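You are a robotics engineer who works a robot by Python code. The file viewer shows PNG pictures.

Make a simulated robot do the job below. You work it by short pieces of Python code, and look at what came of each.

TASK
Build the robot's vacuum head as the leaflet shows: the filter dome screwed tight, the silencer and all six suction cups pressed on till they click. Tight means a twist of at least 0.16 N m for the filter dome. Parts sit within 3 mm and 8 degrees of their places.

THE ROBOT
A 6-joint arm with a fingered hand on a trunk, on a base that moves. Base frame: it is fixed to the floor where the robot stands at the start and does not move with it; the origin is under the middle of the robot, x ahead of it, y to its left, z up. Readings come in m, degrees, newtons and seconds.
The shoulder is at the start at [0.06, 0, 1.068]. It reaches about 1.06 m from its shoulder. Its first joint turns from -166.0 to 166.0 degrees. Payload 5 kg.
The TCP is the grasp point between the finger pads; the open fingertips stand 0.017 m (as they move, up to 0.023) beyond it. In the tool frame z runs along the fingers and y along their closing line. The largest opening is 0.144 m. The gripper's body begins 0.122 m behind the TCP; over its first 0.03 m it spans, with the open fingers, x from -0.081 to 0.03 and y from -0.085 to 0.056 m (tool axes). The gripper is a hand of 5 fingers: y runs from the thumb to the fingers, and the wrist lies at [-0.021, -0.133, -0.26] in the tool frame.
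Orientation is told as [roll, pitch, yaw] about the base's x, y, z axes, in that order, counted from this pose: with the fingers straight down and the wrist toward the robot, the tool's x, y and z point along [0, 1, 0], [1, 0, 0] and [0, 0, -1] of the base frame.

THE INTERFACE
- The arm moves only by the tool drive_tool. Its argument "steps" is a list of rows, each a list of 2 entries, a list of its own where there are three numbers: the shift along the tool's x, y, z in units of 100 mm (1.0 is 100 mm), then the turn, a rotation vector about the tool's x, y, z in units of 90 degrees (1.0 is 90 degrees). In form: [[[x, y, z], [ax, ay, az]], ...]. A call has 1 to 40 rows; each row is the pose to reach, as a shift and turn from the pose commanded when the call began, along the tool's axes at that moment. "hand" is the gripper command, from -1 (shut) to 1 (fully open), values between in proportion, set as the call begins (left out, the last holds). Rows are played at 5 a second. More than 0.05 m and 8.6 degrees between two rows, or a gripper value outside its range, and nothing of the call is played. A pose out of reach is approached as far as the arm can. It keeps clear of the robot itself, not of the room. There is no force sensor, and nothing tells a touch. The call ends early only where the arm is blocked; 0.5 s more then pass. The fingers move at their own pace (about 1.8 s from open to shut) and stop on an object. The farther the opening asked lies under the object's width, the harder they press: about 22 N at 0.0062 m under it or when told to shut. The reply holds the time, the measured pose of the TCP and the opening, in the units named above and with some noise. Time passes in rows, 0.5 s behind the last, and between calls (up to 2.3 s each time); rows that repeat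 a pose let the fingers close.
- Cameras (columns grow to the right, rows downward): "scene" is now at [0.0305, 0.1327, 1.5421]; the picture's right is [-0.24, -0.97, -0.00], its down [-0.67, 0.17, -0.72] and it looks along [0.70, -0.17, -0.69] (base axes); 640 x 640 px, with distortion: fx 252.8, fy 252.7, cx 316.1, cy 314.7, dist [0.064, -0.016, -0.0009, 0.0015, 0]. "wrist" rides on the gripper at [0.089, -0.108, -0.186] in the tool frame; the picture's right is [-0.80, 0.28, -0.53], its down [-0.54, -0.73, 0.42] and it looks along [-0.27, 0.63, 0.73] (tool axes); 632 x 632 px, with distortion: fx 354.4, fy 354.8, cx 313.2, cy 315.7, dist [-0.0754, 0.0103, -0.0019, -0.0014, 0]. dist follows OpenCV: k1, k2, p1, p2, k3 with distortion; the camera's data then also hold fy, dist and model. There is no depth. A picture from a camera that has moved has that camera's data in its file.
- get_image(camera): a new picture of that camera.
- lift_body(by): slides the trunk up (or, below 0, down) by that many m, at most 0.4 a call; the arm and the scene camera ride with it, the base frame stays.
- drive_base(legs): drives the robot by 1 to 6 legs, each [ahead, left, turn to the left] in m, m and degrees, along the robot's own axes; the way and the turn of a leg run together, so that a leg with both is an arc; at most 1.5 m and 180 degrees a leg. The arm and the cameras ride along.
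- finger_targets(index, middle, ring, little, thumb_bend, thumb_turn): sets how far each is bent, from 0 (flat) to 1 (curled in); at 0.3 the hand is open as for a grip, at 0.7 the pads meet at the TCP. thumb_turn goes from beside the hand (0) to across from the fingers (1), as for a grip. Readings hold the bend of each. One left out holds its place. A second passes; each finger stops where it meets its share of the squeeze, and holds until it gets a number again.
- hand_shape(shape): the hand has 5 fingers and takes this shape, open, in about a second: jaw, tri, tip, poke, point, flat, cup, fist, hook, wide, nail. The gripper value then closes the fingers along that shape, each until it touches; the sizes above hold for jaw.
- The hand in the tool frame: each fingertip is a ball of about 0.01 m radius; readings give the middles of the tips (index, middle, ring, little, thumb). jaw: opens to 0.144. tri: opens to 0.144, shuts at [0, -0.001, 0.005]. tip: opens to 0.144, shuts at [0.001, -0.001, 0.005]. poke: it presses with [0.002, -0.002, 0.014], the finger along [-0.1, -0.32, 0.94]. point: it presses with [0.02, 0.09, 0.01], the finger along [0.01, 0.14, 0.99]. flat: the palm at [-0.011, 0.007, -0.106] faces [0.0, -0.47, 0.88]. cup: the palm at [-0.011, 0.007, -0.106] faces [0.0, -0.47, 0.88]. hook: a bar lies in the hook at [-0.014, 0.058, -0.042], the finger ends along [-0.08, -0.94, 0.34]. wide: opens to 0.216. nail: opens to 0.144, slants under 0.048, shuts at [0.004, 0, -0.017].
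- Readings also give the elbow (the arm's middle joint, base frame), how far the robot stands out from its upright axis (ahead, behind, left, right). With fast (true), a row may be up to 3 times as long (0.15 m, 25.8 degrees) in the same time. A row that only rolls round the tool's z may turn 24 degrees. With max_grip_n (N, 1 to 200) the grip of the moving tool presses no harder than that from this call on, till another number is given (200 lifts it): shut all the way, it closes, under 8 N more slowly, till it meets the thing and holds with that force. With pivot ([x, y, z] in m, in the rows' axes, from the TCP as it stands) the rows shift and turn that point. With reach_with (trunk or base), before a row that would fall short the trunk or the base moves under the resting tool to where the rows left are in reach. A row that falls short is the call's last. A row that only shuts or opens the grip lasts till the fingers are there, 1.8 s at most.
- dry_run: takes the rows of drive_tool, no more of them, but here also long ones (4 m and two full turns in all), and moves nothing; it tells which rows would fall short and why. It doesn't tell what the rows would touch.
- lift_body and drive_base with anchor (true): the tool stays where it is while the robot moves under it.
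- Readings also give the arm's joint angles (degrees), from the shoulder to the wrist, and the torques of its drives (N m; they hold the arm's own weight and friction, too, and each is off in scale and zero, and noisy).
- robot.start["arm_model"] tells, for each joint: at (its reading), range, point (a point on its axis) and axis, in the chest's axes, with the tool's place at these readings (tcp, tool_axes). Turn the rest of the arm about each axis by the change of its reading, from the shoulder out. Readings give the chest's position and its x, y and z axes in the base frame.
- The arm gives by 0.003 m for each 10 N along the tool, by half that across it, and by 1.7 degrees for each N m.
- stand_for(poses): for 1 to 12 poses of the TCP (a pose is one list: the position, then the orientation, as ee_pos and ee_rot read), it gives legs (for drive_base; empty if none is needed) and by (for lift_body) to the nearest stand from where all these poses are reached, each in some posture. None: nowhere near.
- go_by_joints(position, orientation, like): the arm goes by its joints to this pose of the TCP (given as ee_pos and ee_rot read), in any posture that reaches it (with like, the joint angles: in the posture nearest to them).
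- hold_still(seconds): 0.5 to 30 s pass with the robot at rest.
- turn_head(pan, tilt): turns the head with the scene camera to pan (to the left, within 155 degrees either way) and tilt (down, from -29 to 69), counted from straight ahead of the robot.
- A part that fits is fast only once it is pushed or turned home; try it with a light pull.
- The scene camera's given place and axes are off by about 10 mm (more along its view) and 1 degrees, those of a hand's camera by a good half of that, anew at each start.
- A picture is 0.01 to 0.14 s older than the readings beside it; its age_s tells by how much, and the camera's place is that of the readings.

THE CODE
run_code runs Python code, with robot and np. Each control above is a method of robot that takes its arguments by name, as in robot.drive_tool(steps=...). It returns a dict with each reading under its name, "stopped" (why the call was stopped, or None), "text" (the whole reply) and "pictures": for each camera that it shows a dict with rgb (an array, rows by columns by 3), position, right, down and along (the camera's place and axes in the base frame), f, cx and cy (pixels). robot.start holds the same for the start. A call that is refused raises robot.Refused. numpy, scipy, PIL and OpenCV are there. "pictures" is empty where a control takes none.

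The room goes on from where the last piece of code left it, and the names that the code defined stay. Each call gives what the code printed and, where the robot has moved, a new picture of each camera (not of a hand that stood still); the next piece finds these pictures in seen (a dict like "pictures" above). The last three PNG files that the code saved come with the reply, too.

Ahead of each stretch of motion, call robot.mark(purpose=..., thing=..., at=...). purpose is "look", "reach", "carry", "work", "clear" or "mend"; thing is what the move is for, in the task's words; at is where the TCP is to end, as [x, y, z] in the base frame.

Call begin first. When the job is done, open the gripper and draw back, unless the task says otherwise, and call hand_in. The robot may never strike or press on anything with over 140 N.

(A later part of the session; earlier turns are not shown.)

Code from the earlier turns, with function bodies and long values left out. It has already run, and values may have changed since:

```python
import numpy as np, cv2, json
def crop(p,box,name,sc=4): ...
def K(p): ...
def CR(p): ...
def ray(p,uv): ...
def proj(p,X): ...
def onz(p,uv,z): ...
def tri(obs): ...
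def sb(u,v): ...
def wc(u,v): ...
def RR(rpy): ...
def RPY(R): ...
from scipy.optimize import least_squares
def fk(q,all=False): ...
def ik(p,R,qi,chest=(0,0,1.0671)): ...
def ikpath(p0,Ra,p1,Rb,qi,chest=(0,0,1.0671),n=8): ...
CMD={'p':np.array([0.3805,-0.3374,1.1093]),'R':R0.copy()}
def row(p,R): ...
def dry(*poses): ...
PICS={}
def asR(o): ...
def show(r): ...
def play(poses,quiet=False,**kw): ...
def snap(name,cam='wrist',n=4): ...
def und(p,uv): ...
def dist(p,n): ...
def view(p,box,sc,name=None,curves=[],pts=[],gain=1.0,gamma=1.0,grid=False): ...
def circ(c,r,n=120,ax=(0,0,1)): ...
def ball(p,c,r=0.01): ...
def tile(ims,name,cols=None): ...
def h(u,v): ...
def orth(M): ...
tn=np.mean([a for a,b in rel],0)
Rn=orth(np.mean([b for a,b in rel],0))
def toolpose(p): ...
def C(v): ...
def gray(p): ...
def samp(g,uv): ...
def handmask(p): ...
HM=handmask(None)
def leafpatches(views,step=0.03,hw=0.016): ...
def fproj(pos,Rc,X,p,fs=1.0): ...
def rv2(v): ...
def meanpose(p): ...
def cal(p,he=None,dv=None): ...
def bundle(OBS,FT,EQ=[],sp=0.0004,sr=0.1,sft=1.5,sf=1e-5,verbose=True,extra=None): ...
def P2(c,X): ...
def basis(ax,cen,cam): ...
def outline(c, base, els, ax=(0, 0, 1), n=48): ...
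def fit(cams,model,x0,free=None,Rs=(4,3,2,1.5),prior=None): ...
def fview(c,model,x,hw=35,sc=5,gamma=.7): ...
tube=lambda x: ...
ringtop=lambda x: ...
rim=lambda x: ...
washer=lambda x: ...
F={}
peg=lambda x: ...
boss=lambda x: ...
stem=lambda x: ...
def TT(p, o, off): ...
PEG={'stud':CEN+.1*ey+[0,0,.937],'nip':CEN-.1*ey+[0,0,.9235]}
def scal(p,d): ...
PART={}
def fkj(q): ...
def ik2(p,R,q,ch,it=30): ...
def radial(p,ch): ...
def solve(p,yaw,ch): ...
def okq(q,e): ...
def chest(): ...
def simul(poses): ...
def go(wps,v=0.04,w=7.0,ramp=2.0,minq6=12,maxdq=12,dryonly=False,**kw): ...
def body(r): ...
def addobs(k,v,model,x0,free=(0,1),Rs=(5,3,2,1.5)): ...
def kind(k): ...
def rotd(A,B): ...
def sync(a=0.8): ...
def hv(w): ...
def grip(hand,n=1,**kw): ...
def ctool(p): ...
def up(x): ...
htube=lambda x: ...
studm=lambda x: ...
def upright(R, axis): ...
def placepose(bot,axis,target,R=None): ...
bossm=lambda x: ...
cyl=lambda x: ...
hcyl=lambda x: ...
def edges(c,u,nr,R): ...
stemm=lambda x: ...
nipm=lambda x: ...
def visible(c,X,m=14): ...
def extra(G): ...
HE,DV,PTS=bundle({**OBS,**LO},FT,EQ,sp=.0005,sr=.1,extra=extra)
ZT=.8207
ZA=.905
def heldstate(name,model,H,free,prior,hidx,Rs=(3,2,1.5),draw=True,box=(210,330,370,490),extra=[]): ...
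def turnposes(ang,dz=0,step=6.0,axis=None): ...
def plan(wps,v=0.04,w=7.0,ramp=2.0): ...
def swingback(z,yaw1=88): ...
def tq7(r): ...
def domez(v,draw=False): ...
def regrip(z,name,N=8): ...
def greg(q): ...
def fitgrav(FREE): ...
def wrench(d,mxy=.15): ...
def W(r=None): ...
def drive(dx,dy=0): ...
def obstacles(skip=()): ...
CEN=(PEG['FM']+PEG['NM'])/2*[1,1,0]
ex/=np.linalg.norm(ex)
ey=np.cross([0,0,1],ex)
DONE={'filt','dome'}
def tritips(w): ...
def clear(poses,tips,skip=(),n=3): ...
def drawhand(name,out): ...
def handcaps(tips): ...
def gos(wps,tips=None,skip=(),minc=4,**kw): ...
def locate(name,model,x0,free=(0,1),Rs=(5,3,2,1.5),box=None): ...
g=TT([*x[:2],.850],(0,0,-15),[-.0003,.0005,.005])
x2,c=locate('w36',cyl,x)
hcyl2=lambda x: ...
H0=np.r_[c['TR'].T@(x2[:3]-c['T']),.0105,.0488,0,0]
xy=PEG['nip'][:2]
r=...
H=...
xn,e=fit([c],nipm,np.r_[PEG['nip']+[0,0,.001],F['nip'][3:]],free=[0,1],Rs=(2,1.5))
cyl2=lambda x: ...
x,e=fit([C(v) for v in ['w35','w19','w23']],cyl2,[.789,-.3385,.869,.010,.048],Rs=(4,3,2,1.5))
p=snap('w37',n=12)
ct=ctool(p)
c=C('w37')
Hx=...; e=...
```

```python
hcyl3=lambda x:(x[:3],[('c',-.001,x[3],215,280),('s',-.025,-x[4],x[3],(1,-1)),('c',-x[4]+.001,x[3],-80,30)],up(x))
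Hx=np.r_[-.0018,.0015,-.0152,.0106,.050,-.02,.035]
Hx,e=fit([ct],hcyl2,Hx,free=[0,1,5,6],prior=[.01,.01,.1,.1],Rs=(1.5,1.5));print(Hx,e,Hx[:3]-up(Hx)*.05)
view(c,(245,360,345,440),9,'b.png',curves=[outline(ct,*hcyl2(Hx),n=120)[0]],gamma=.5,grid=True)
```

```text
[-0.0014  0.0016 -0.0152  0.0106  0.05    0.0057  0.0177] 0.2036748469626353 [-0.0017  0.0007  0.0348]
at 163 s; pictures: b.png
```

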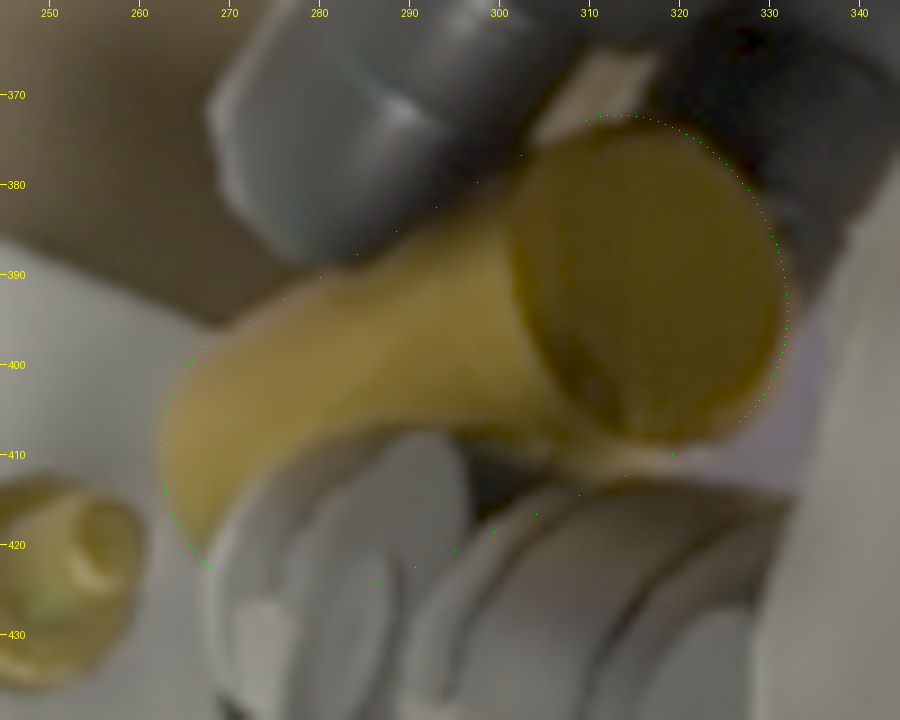

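```python
H=np.r_[-.0018,.0018,-.0153,.0106,.050,-.014,.038];bot=H[:3]-up(H)*.05
pp,R=placepose(bot,up(H),np.r_[.5993,-.3188,.9205]);print(pp,RPY(R))
r=go([(pp+[0,0,.012],R,.01),(pp,R,.003)]);W()
Hn,b,c=heldstate('w38',hcyl2,H,[0,1,5,6],[.01,.01,.1,.1],4,Rs=(2,1.5),extra=[nipm(np.r_[PEG['nip']+[0,0,.001],F['nip'][3:]])])
```

```text
[ 0.5981 -0.3172  0.9551] [-0.8021 -2.176  -0.1936]
t 165.1 pos [ 0.5979 -0.3175  0.9565] rot [-0.5, -2.4, -0.2] | err mm [-0.2 -0.3  1.4] deg [ 0.3  -0.23  0.01] | w 0.0089 stopped None
   q [34.8, -9.8, 0.0, 118.8, 19.7, 48.2, -66.3] tq [0.9, -15.62, 1.3, -18.27, 1.55, -0.71, 0.02] base [0.0847, -0.1148, 0.1] chest z 0.9515
   F [ 0.2 -0.2  0.1] M [ 0.04 -0.02  0.01]
   held [ -1.2   1.4 -15.3] tilt [0.1 1.8] e 0.19 | bottom [ 599.  -318.3  920.7] lean [-0.6  0.6] T-cmd [-0.4  0.5  0.2]
at 165 s; pictures: scene, wrist, a.png
```

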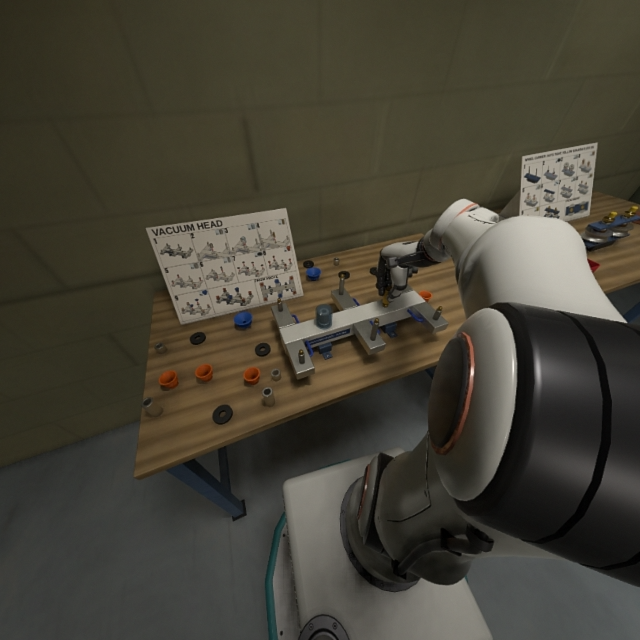

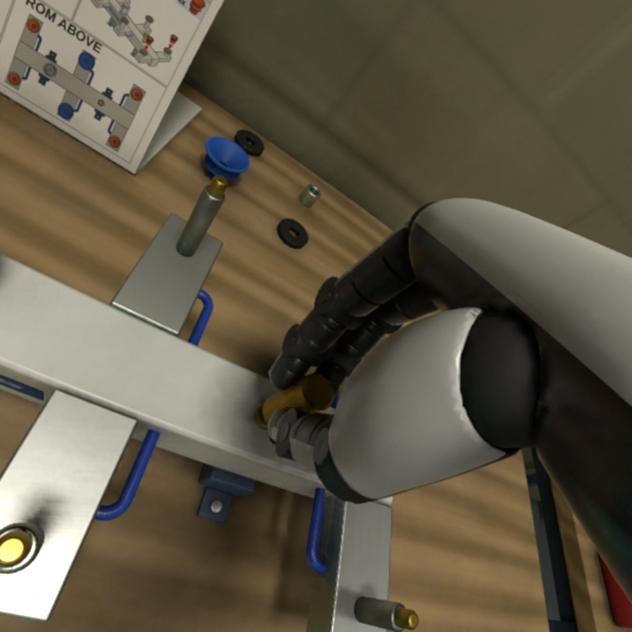

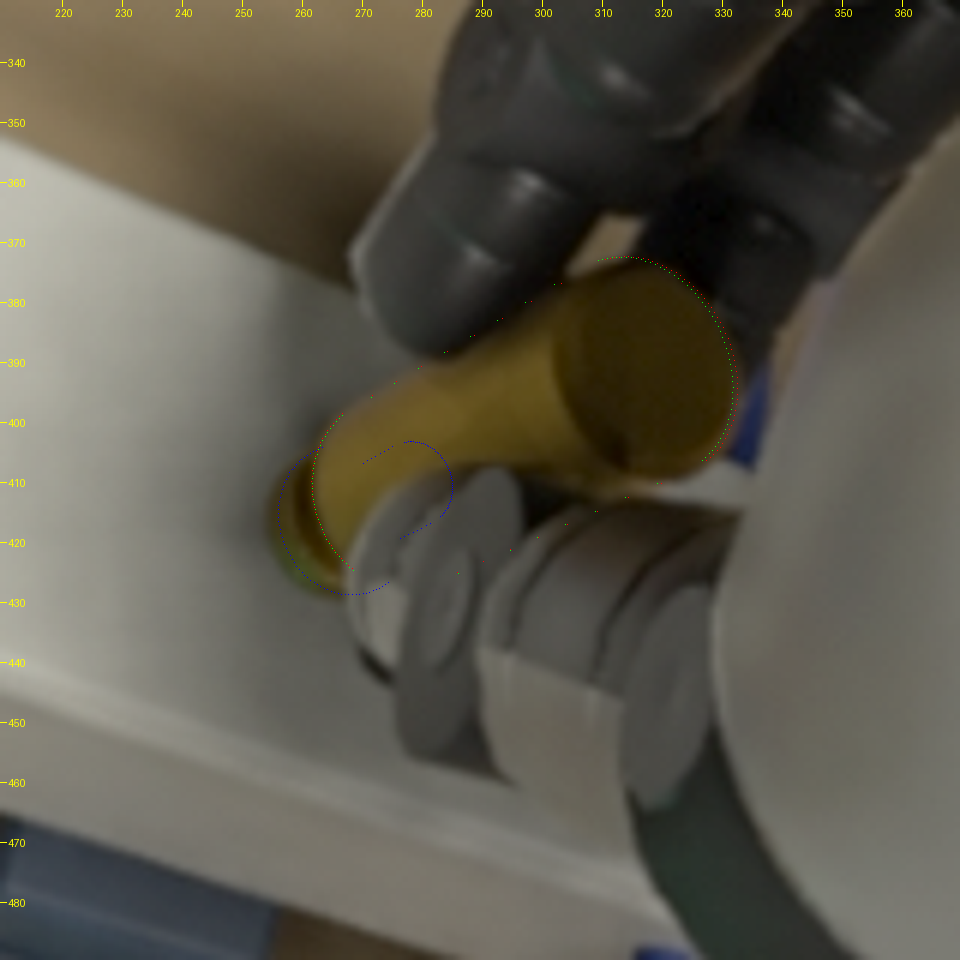

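```python
robot.mark(purpose='work',thing='silencer',at=[*PEG['nip'][:2],.946])
r=go([(CMD['p']+[0,0,-.010],None,.0025)],ramp=1,hand=-1,max_grip_n=22);W()
Hn,b,c=heldstate('w39',hcyl2,H,[0,1,5,6],[.01,.01,.1,.1],4,Rs=(3,2,1.5),extra=[nipm(np.r_[PEG['nip']+[0,0,.001],F['nip'][3:]])]);print(r['fingertips'])
```

```text
t 166.4 pos [ 0.598  -0.3163  0.9461] rot [-0.5, -2.3, -0.3] | err mm [-0.1  0.9  1. ] deg [ 0.3  -0.13 -0.09] | w 0.0099 stopped None
   q [34.7, -9.3, 0.0, 119.6, 20.7, 46.9, -66.8] tq [-0.3, -15.63, 1.31, -18.8, 1.5, -0.94, -0.09] base [0.0847, -0.1148, 0.1] chest z 0.9517
   F [ 2.4 -0.2 -0.3] M [-0.09  0.08  0.14]
   held [ -1.6   1.9 -15.3] tilt [-0.2  5.1] e 0.21 | bottom [ 596.9 -317.7  911.3] lean [2.8 0.3] T-cmd [-0.   1.2  0.7]
[[0.012, 0.012, 0.006], [-0.013, 0.0152, 0.005], [-0.0353, -0.0059, -0.0931], [-0.0518, -0.0079, -0.0999], [0.0004, -0.0175, 0.0038]]
at 166 s; pictures: scene, wrist, a.png
```

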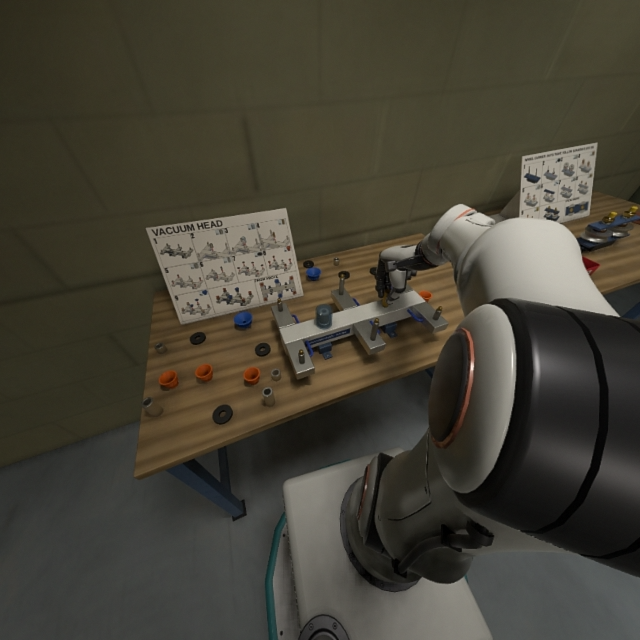

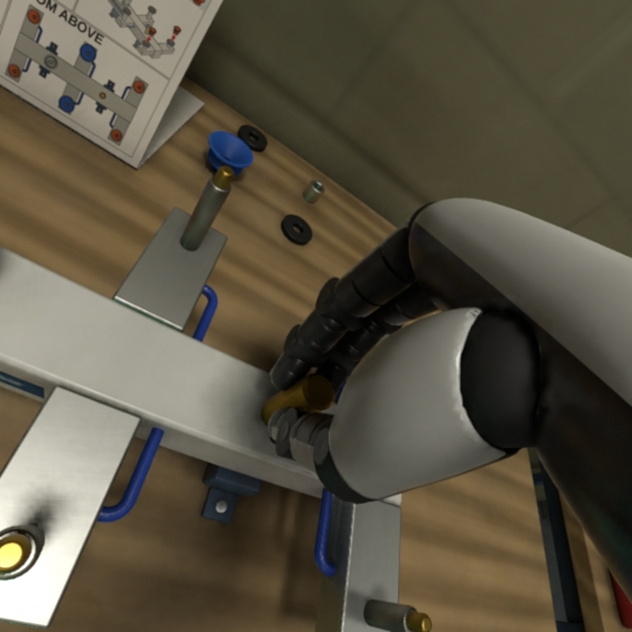

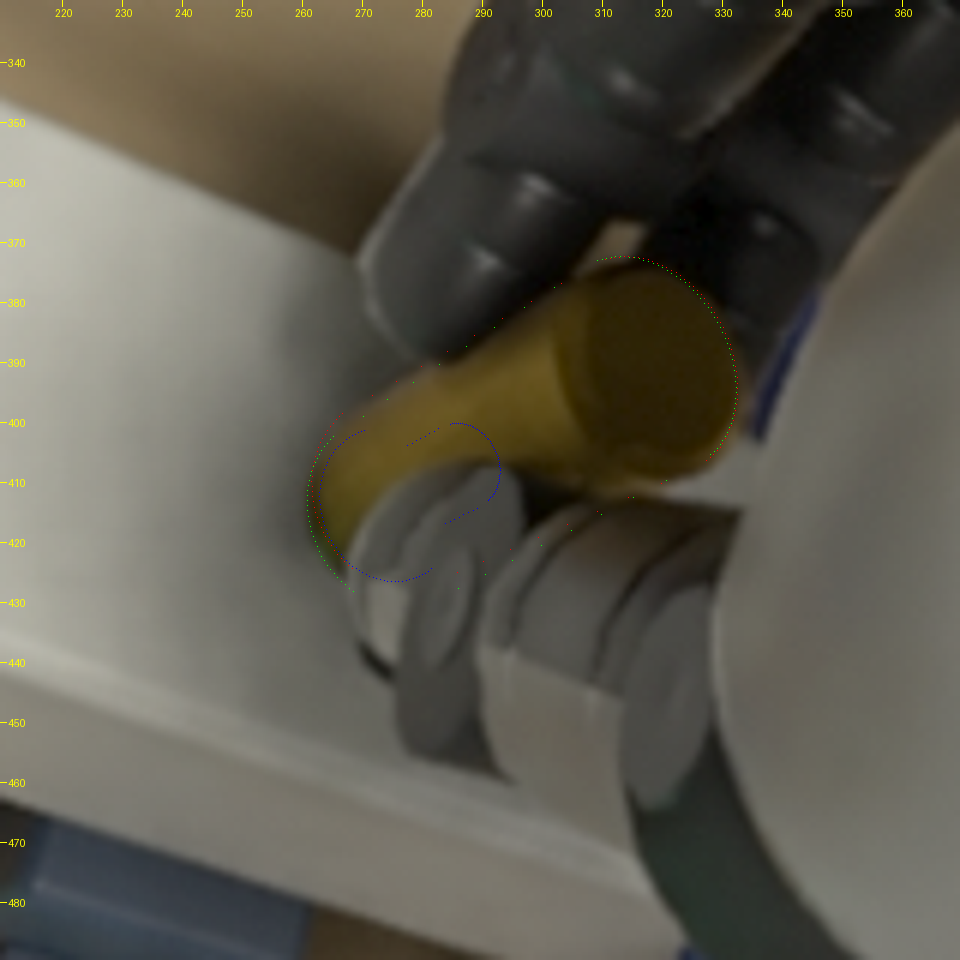

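```python
r=go([(CMD['p']+[0,0,-.006],None,.002)],ramp=1);W()
Hn,b,c=heldstate('w40',hcyl2,H,[0,1,2,5,6],[.01,.01,.002,.1,.1],4,Rs=(3,2,1.5));print(r['fingertips'])
```

```text
t 167.4 pos [ 0.5987 -0.3163  0.9442] rot [-0.7, -2.5, -0.3] | err mm [0.6 0.9 5.1] deg [ 0.1  -0.32 -0.1 ] | w 0.0098 stopped None
   q [34.7, -9.3, 0.0, 119.9, 21.1, 46.3, -66.9] tq [0.84, -10.96, 1.02, -14.26, 0.94, -0.91, -0.2] base [0.0847, -0.1148, 0.1] chest z 0.9518
   F [ 3.3 -1.4 -9.8] M [ 0.07 -0.05  0.13]
   held [ -2.2   2.4 -14.9] tilt [-0.5  4.5] e 0.28 | bottom [ 598.7 -318.7  909.3] lean [2.  0.2] T-cmd [0.6 0.7 5.2]
[[0.012, 0.012, 0.006], [-0.0124, 0.0148, 0.0056], [-0.0353, -0.0059, -0.0931], [-0.0518, -0.0079, -0.0999], [0.0004, -0.0175, 0.0038]]
at 167 s; pictures: scene, wrist, a.png
```

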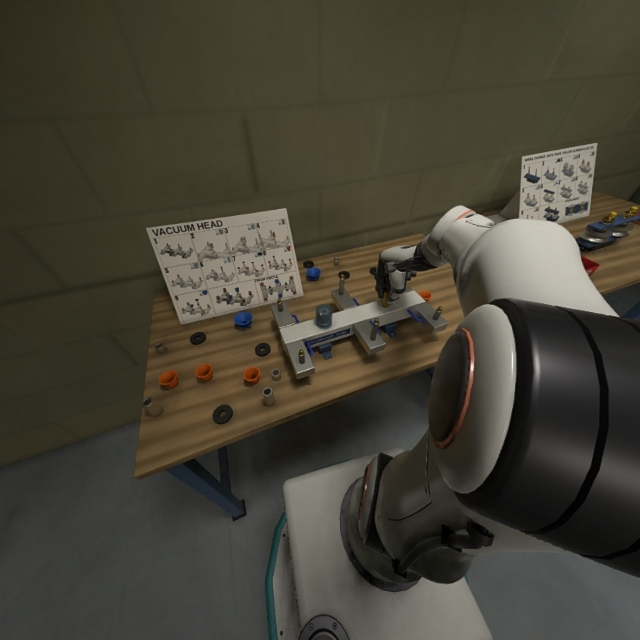

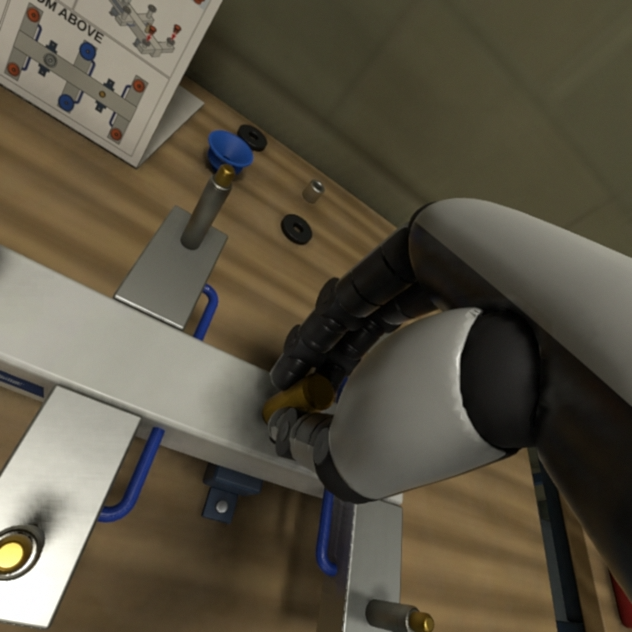

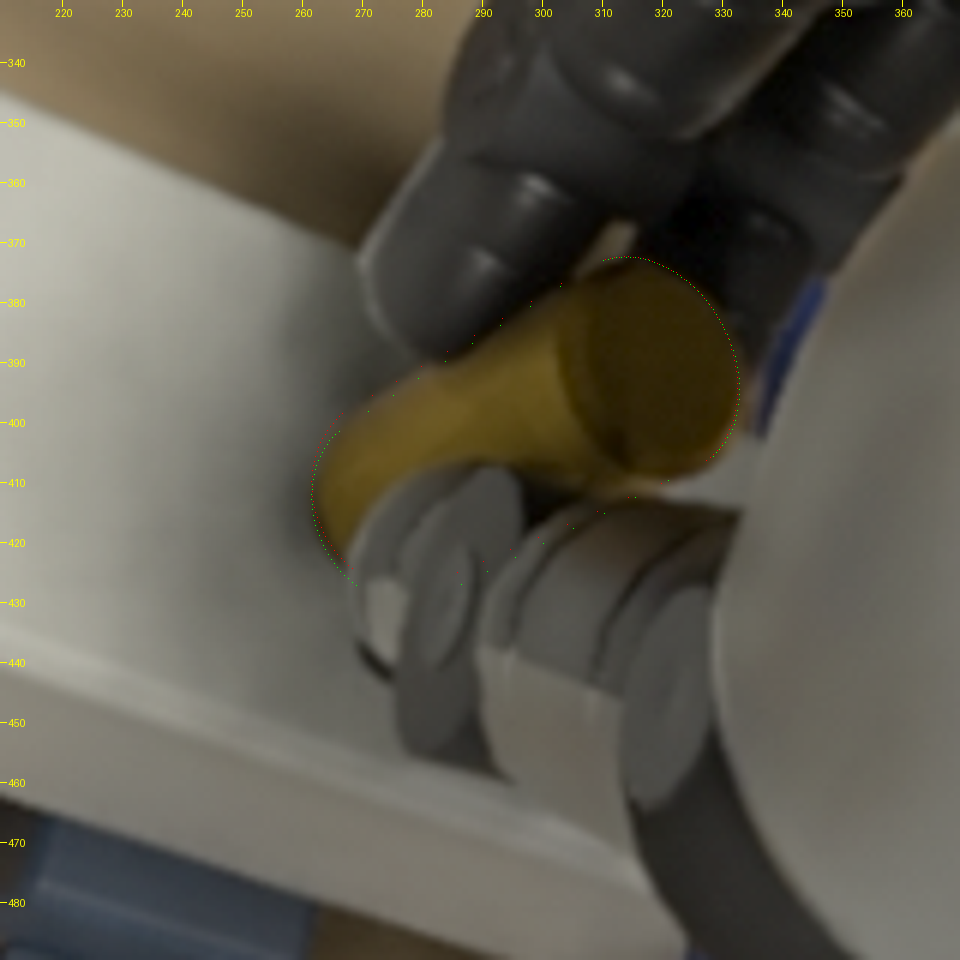

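```python
r=go([(CMD['p']+[0,0,-.0035],None,.002)],ramp=1);W()
Hn,b,c=heldstate('w41',hcyl2,H,[0,1,2,5,6],[.01,.01,.002,.1,.1],4,Rs=(3,2,1.5),draw=False)
r=go([(CMD['p']+[0,0,.0035+.004+.002],None,.003)],ramp=1);W()
Hn,b,c=heldstate('w42',hcyl2,H,[0,1,2,5,6],[.01,.01,.002,.1,.1],4,Rs=(3,2,1.5))
```

```text
t 168.2 pos [ 0.5988 -0.3163  0.9439] rot [-0.8, -2.5, -0.3] | err mm [0.7 0.9 8.3] deg [ 0.   -0.32 -0.11] | w 0.0099 stopped None
   q [34.7, -9.3, 0.0, 120.1, 21.4, 46.1, -67.1] tq [0.95, -8.0, 1.74, -10.09, 0.17, -0.86, -0.35] base [0.0847, -0.1148, 0.1] chest z 0.9513
   F [  3.   -1.7 -17.4] M [-0.01 -0.1   0.11]
   held [ -2.1   2.3 -15. ] tilt [-0.2  4.3] e 0.27 | bottom [ 598.9 -318.8  909.3] lean [1.7 0.5] T-cmd [0.6 0.8 8.5]
t 169.4 pos [ 0.5986 -0.3164  0.9446] rot [-0.6, -2.2, -0.2] | err mm [ 0.5  0.8 -0.5] deg [ 0.2  -0.02  0.  ] | w 0.0094 stopped None
   q [34.8, -9.3, 0.0, 119.7, 20.9, 46.8, -67.0] tq [1.59, -16.45, 1.27, -20.09, 1.06, -1.21, -0.09] base [0.0847, -0.1148, 0.1] chest z 0.9509
   F [-0.7 -2.4  2.7] M [-0.01  0.12  0.04]
   held [ -1.4   1.9 -15.1] tilt [0.2 3.6] e 0.26 | bottom [ 598.6 -318.1  910.5] lean [1.4 0.8] T-cmd [0.4 1.1 0.1]
at 169 s; pictures: scene, wrist, a.png
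```

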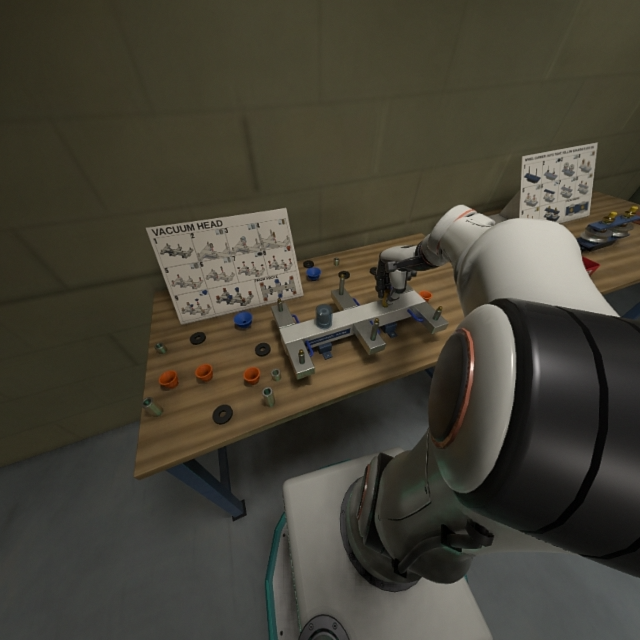

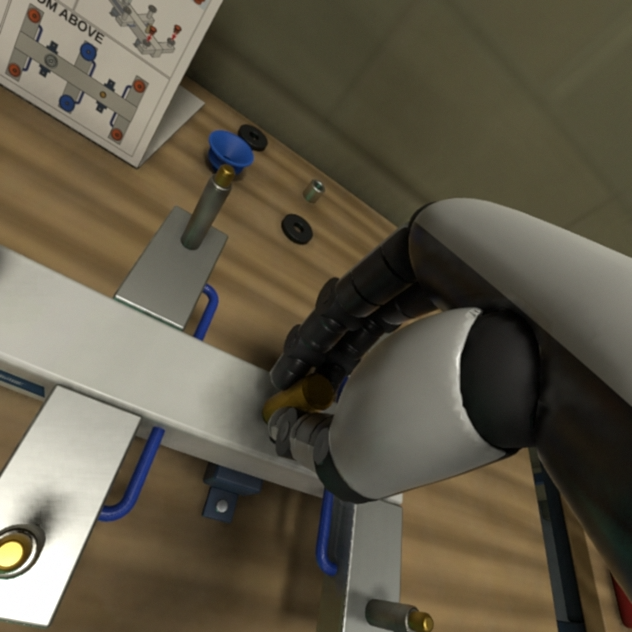

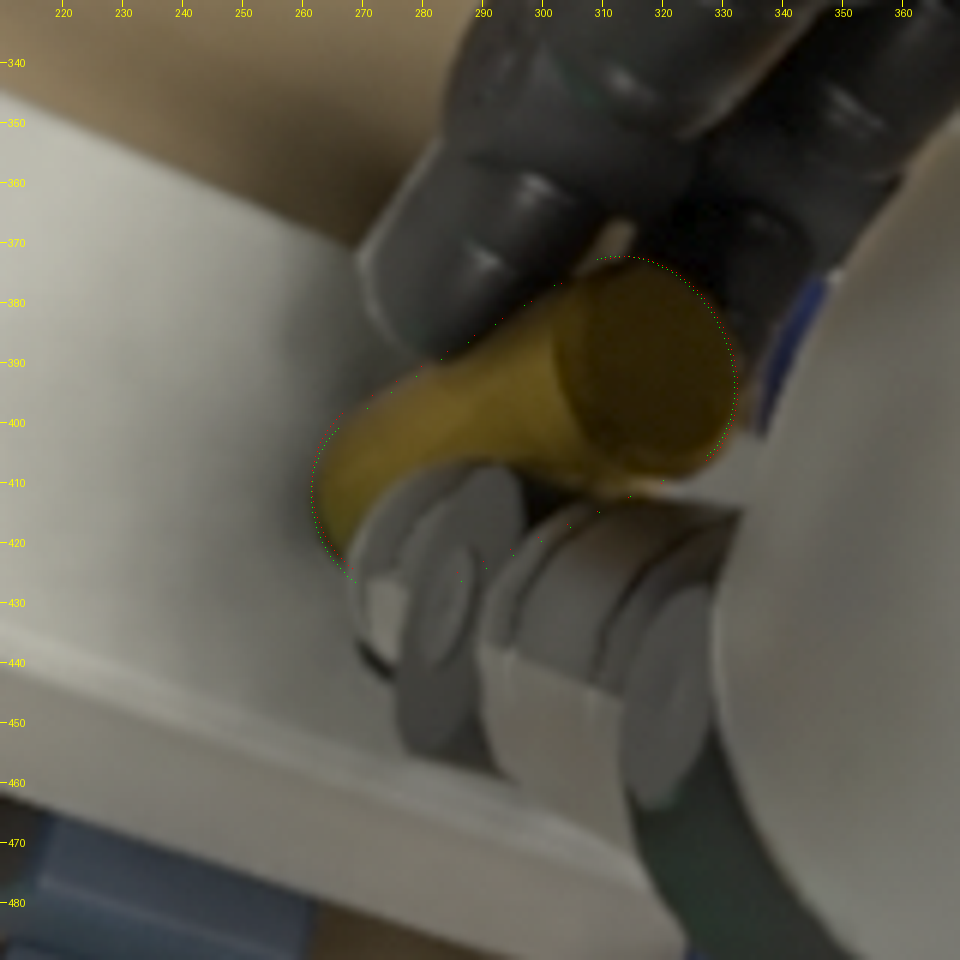

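```python
r=go([(CMD['p']+[0,0.0006,.001],None,.002)],ramp=1);W()
Hn,b,c=heldstate('w43',hcyl2,H,[0,1,2,5,6],[.01,.01,.002,.1,.1],4,Rs=(3,2,1.5))
```

```text
t 169.9 pos [ 0.5986 -0.3163  0.9446] rot [-0.6, -2.2, -0.2] | err mm [ 0.5  0.3 -1.5] deg [ 0.2  -0.02  0.  ] | w 0.0094 stopped None
   q [34.7, -9.4, 0.0, 119.8, 20.8, 46.7, -66.8] tq [1.13, -16.79, 1.37, -19.16, 1.51, -1.04, -0.03] base [0.0847, -0.1148, 0.0] chest z 0.951
   F [ 0.3 -1.1  1.7] M [-0.01 -0.02  0.01]
   held [ -1.6   2.  -15.2] tilt [-0.   3.9] e 0.26 | bottom [ 598.5 -317.9  910.5] lean [1.6 0.6] T-cmd [ 0.5  0.6 -0.9]
at 170 s; pictures: scene, wrist, a.png
```

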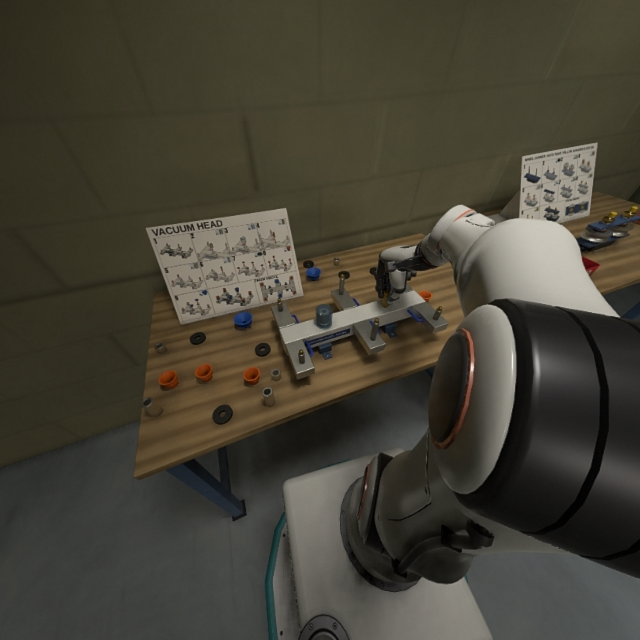

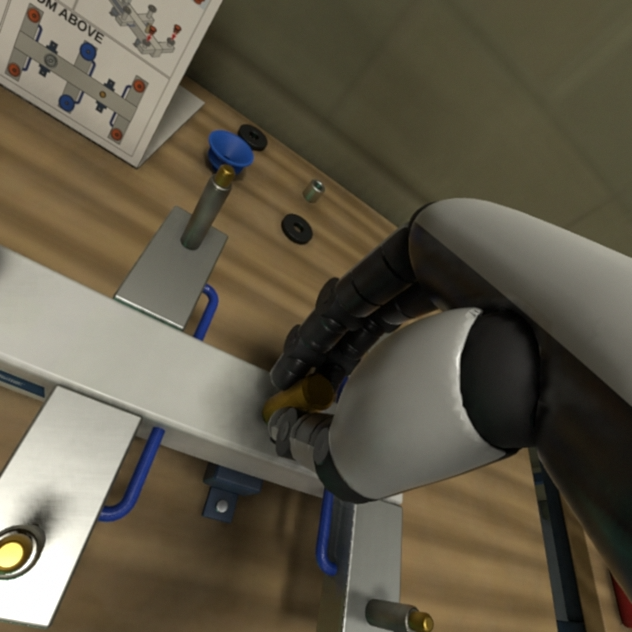

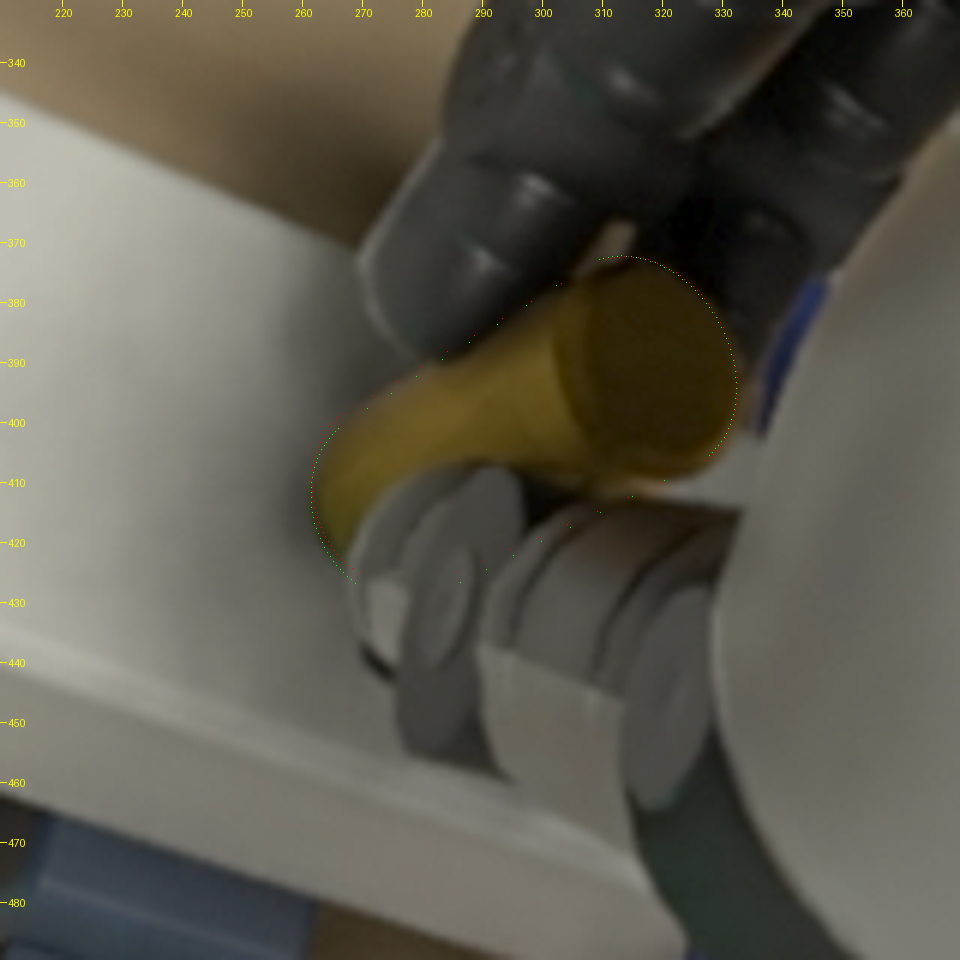

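```python
r=go([(CMD['p']+[0,0,.002],None,.002)],ramp=1);W()
Hn,b,c=heldstate('w44',hcyl2,H,[0,1,2,5,6],[.01,.01,.002,.1,.1],4,Rs=(3,2,1.5))
```

```text
t 171.4 pos [ 0.5992 -0.3174  0.9464] rot [-0.6, -2.4, -0.2] | err mm [ 1.1 -0.8 -1.7] deg [ 0.2  -0.22  0.  ] | w 0.0092 stopped None
   q [34.7, -9.4, 0.0, 119.6, 20.7, 46.9, -66.8] tq [0.23, -15.21, 1.27, -18.75, 1.44, -0.83, -0.02] base [0.0847, -0.1148, 0.1] chest z 0.9511
   F [ 1.5 -0.4 -0.3] M [-0.02  0.09  0.07]
   held [ -2.4   2.3 -15.3] tilt [-1.4  5.9] e 0.31 | bottom [ 597.3 -318.7  912.2] lean [ 3.5 -0.8] T-cmd [ 0.6 -0.6 -1.4]
at 171 s; pictures: scene, wrist, a.png
```

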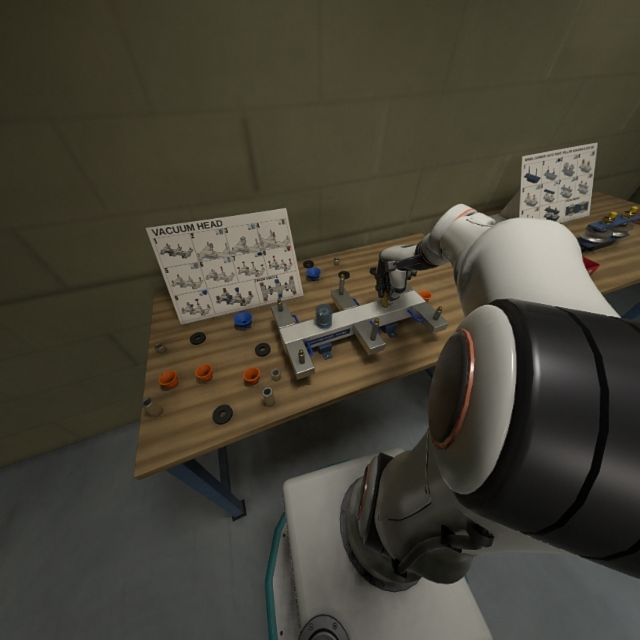

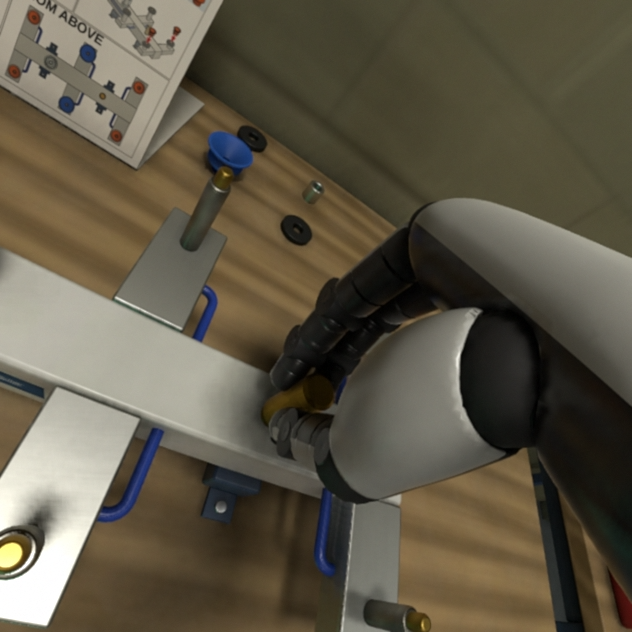

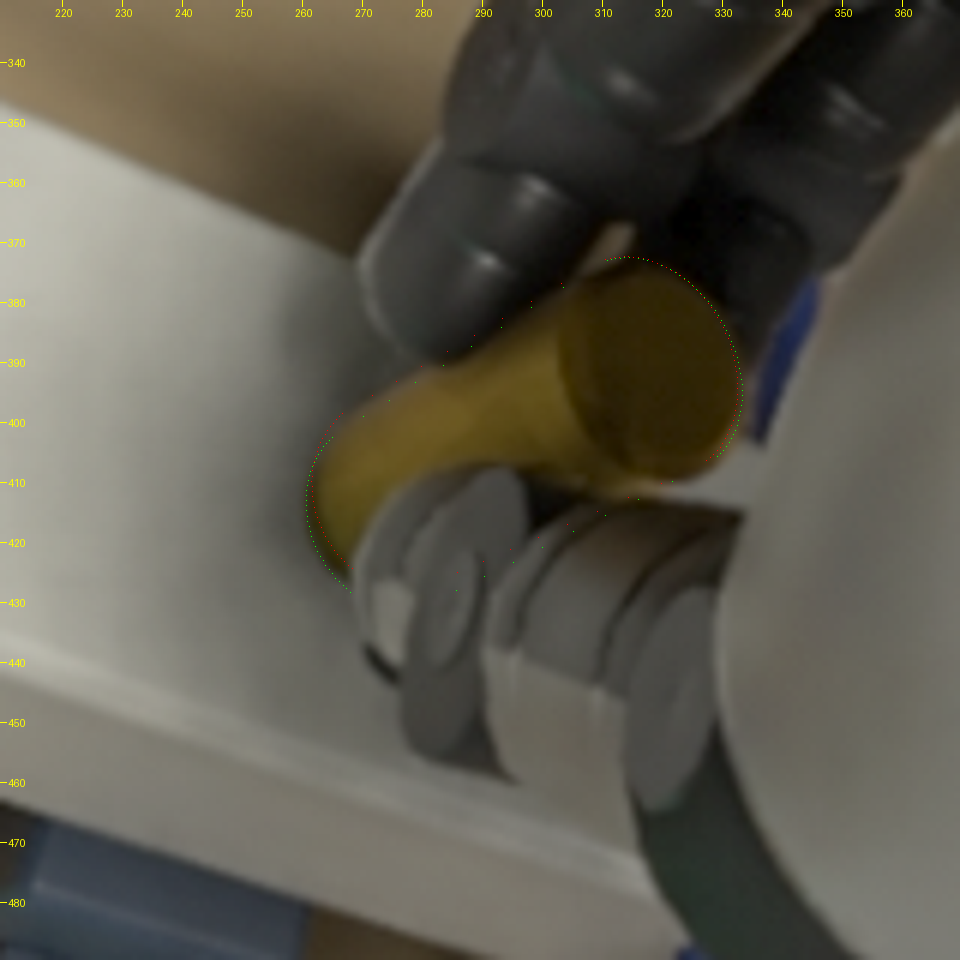

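```python
ims=[]
for v in ['w11','w31','w19']:
    c=C(v);x,e=fit([c],nipm,np.r_[PEG['nip']+[0,0,.001],F['nip'][3:]],free=[0,1],Rs=(3,2,1.5));m=P2(c,x[:3]-[0,0,.01])[0]
    cv=[(P2(c,circ([*x[:2],z],rr,60)),col) for z,rr,col in [(.905,.009,'red'),(.910,.009,'lime'),(.910,.005,'lime'),(.9245,.004,'blue')]]
    box=(m[0]-22,m[1]-22,m[0]+22,m[1]+22);ims+=[view(c,box,11,gamma=.8),view(c,box,11,curves=cv,gamma=.8)]
tile([ims[0],ims[2],ims[4],ims[1],ims[3],ims[5]],'a.png',3)
view(PICS['w34'],(130,90,320,220),7,'b.png',gamma=.8)
```

```text
at 171 s; pictures: a.png, b.png
```

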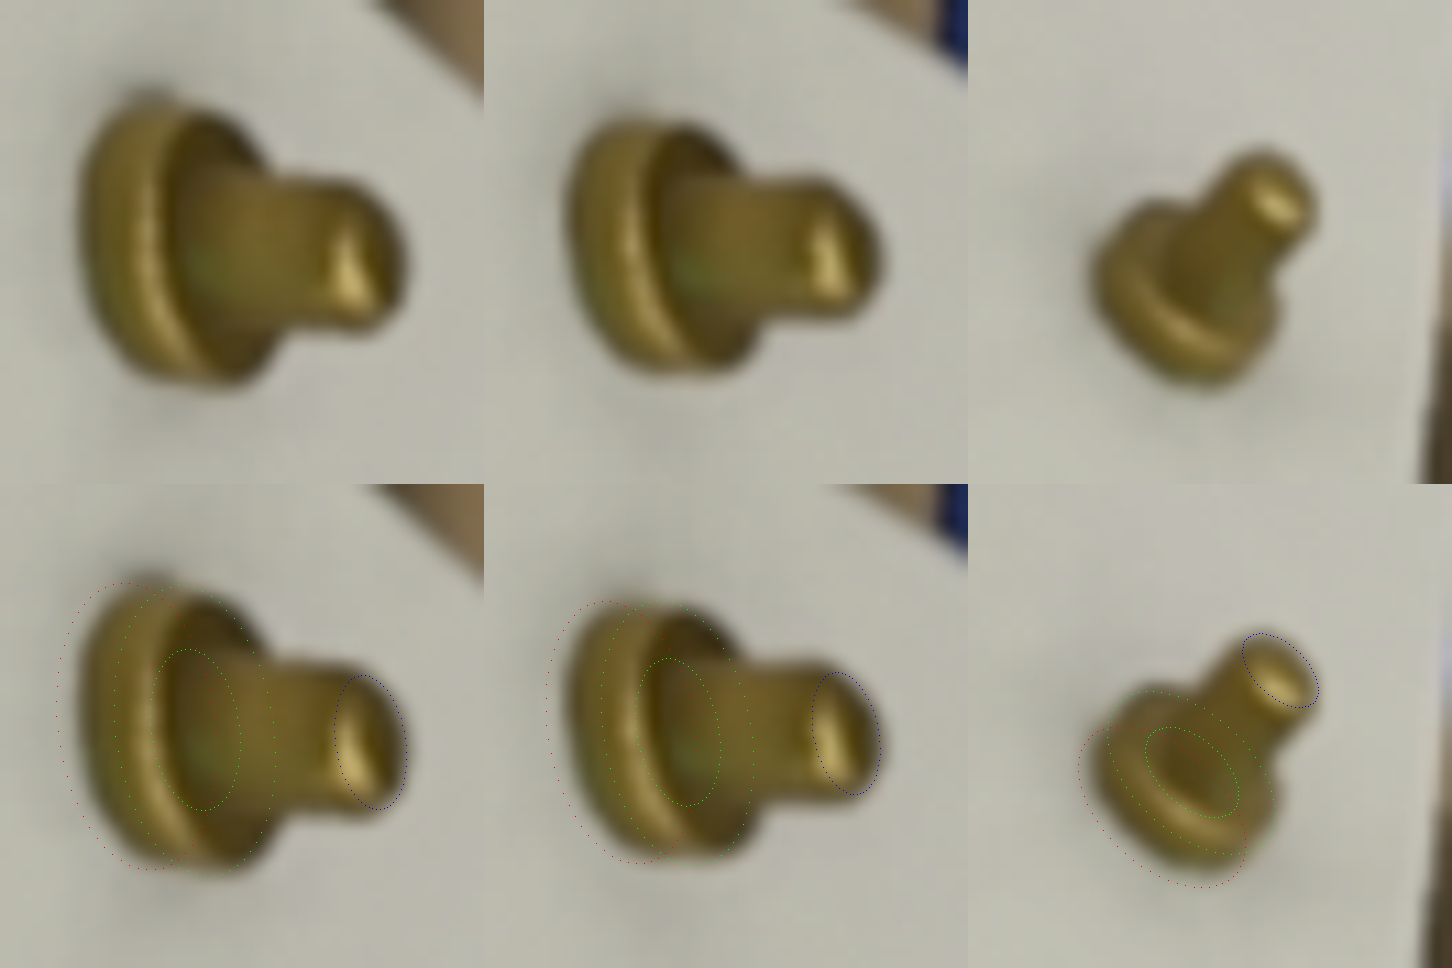

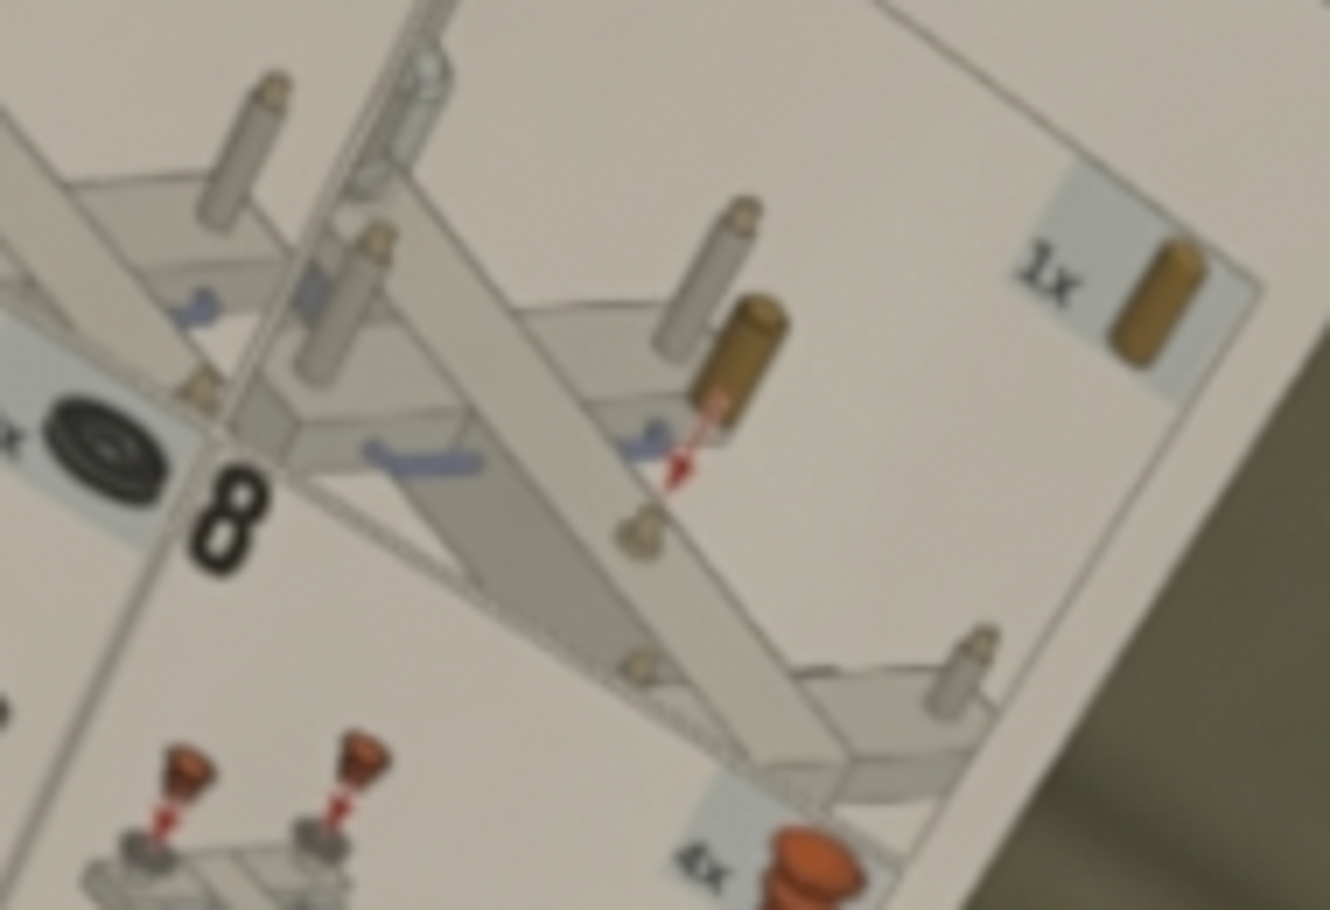

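```python
def scenept(c,uv):
    o,d=ray(c,uv);best=None
    BL,BR,TR=PTS['leafBL'],PTS['leafBR'],PTS['leafTR'];n=np.cross(BR-BL,TR-BR);t=((BL-o)@n)/(d@n);X=o+t*d
    a=(X-BL)@(BR-BL)/((BR-BL)@(BR-BL));b=(X-BL)@(TR-BR)/((TR-BR)@(TR-BR))
    if t>0 and -.01<a<1.01 and -.01<b<1.01: return X
    if d[2]>-.05: return None
    X=o+d*(ZA-o[2])/d[2];a,b=(X-CEN)@ex,(X-CEN)@ey
    if (abs(a)<.033 and abs(b)<.23) or (abs(a)<.129 and min(abs(b),abs(abs(b)-.2))<.028): return X
    X=o+d*(ZT+.005-o[2])/d[2];a,b=(X-CEN)@ex,(X-CEN)@ey
    if -.19<a<.44 and abs(b)<.6: return X
def relmove(a,b):
    ca=C(a);ga=gray(PICS[a]).astype(np.uint8);gb=gray(PICS[b]).astype(np.uint8)
    pts=cv2.goodFeaturesToTrack(ga,300,.01,7,mask=(1-cv2.dilate(HM,np.ones((25,25),np.uint8)))*255)
    p2,st,_=cv2.calcOpticalFlowPyrLK(ga,gb,pts,None,winSize=(15,15),maxLevel=2,criteria=(3,50,1e-4))
    X=[];U=[]
    for u,v,s_ in zip(pts[:,0],p2[:,0],st[:,0]):
        x=scenept(ca,u) if s_ else None
        if x is not None: X.append(x);U.append(v)
    X=np.array(X);U=np.array(U);th=tn+HE[:3];Rh=rv2(HE[3:])@Rn
    def f(d):
        R=rv2(d[3:])@ca['TR'];return (fproj(ca['T']+d[:3]+R@th,R@Rh,X,ca)-U).ravel()
    res=least_squares(f,np.zeros(6),loss='cauchy',f_scale=.15,x_scale=.001);return (res.x[:3]*1e3).round(2),np.degrees(res.x[3:]).round(2),len(X),round(float(np.median(abs(res.fun))),2)
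for v in ['w38','w39','w40','w42','w43','w44']: print(v,relmove('w41',v),'cmd',((PICS[v]['cp']-PICS['w41']['cp'])*1e3).round(1))
tile([view(PICS[v],(250,385,295,435),6,gamma=.7) for v in ['w39','w40','w41','w42','w43','w44']],'a.png',3)
```

```text
w38 (array([-0.43, -0.85, 10.71]), array([0.14, 0.21, 0.1 ]), 240, 0.14) cmd [ 0.   0.  19.5]
w39 (array([ 0.21, -0.06,  1.57]), array([0.19, 0.27, 0.09]), 241, 0.11) cmd [0.  0.  9.5]
w40 (array([ 0.06, -0.02,  0.18]), array([0.07, 0.12, 0.03]), 241, 0.1) cmd [0.  0.  3.5]
w42 (array([-0.17, -0.07,  0.6 ]), array([0.21, 0.27, 0.08]), 240, 0.07) cmd [ 0.  -0.   9.5]
w43 (array([ 0.09, -0.12,  0.5 ]), array([0.19, 0.29, 0.07]), 241, 0.09) cmd [ 0.   0.6 10.5]
w44 (array([ 0.22, -0.03,  2.11]), array([0.17, 0.24, 0.09]), 241, 0.14) cmd [ 0.   0.6 12.5]
at 171 s; pictures: a.png
```

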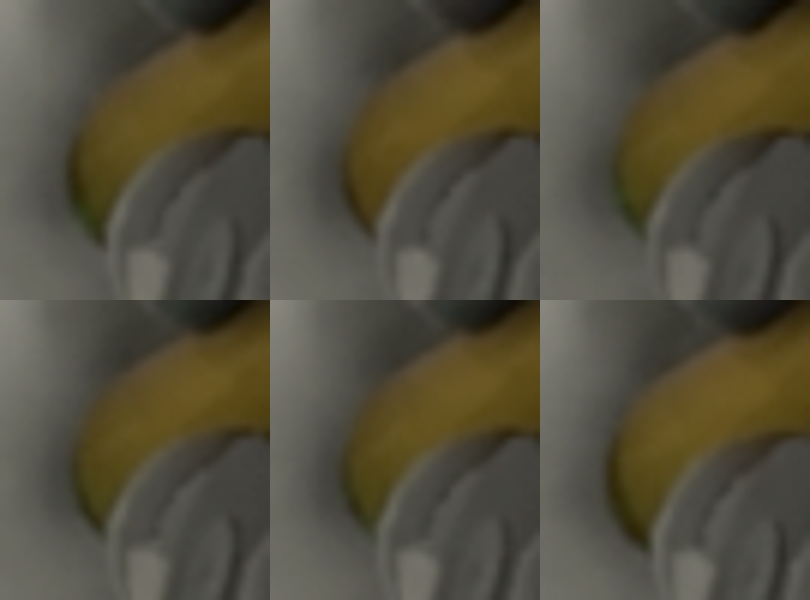

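```python
robot.mark(purpose='mend',thing='silencer',at=[*PEG['nip'][:2],.966])
sync()
r=go([(CMD['p']+[0,0,.02],None,.006)],ramp=1);W();sync()
snap('w45',n=8)
Hn,b,c=heldstate('w45',hcyl2,H,[0,1,5,6],[.01,.01,.1,.1],4,Rs=(2,1.5),box=(240,350,350,450))
tile([view(PICS[v],(245,360,345,440),6,gamma=.6,curves=[outline(ctool(PICS[v]),*hcyl2(H),n=120)[0]]) for v in ['w36','w37','w45','w43']],'b.png',2)
```

```text
t 173.5 pos [ 0.5988 -0.3164  0.9672] rot [-0.7, -2.4, -0.2] | err mm [0.3 0.7 0.2] deg [-0.06 -0.08 -0.02] | w 0.0086 stopped None
   q [34.7, -10.2, 0.0, 117.5, 18.1, 49.8, -65.3] tq [0.76, -16.6, 1.02, -18.59, 1.61, -0.53, -0.1] base [0.0847, -0.1148, 0.1] chest z 0.9511
   F [-1.1  0.4  1.7] M [ 0.04 -0.06  0.2 ]
   held [ -1.7   1.8 -15.3] tilt [1.  2.2] e 0.11 | bottom [ 600.2 -319.4  932.7] lean [-0.2  1.6] T-cmd [0.1 0.1 0.1]
at 173 s; pictures: scene, wrist, a.png, b.png
```

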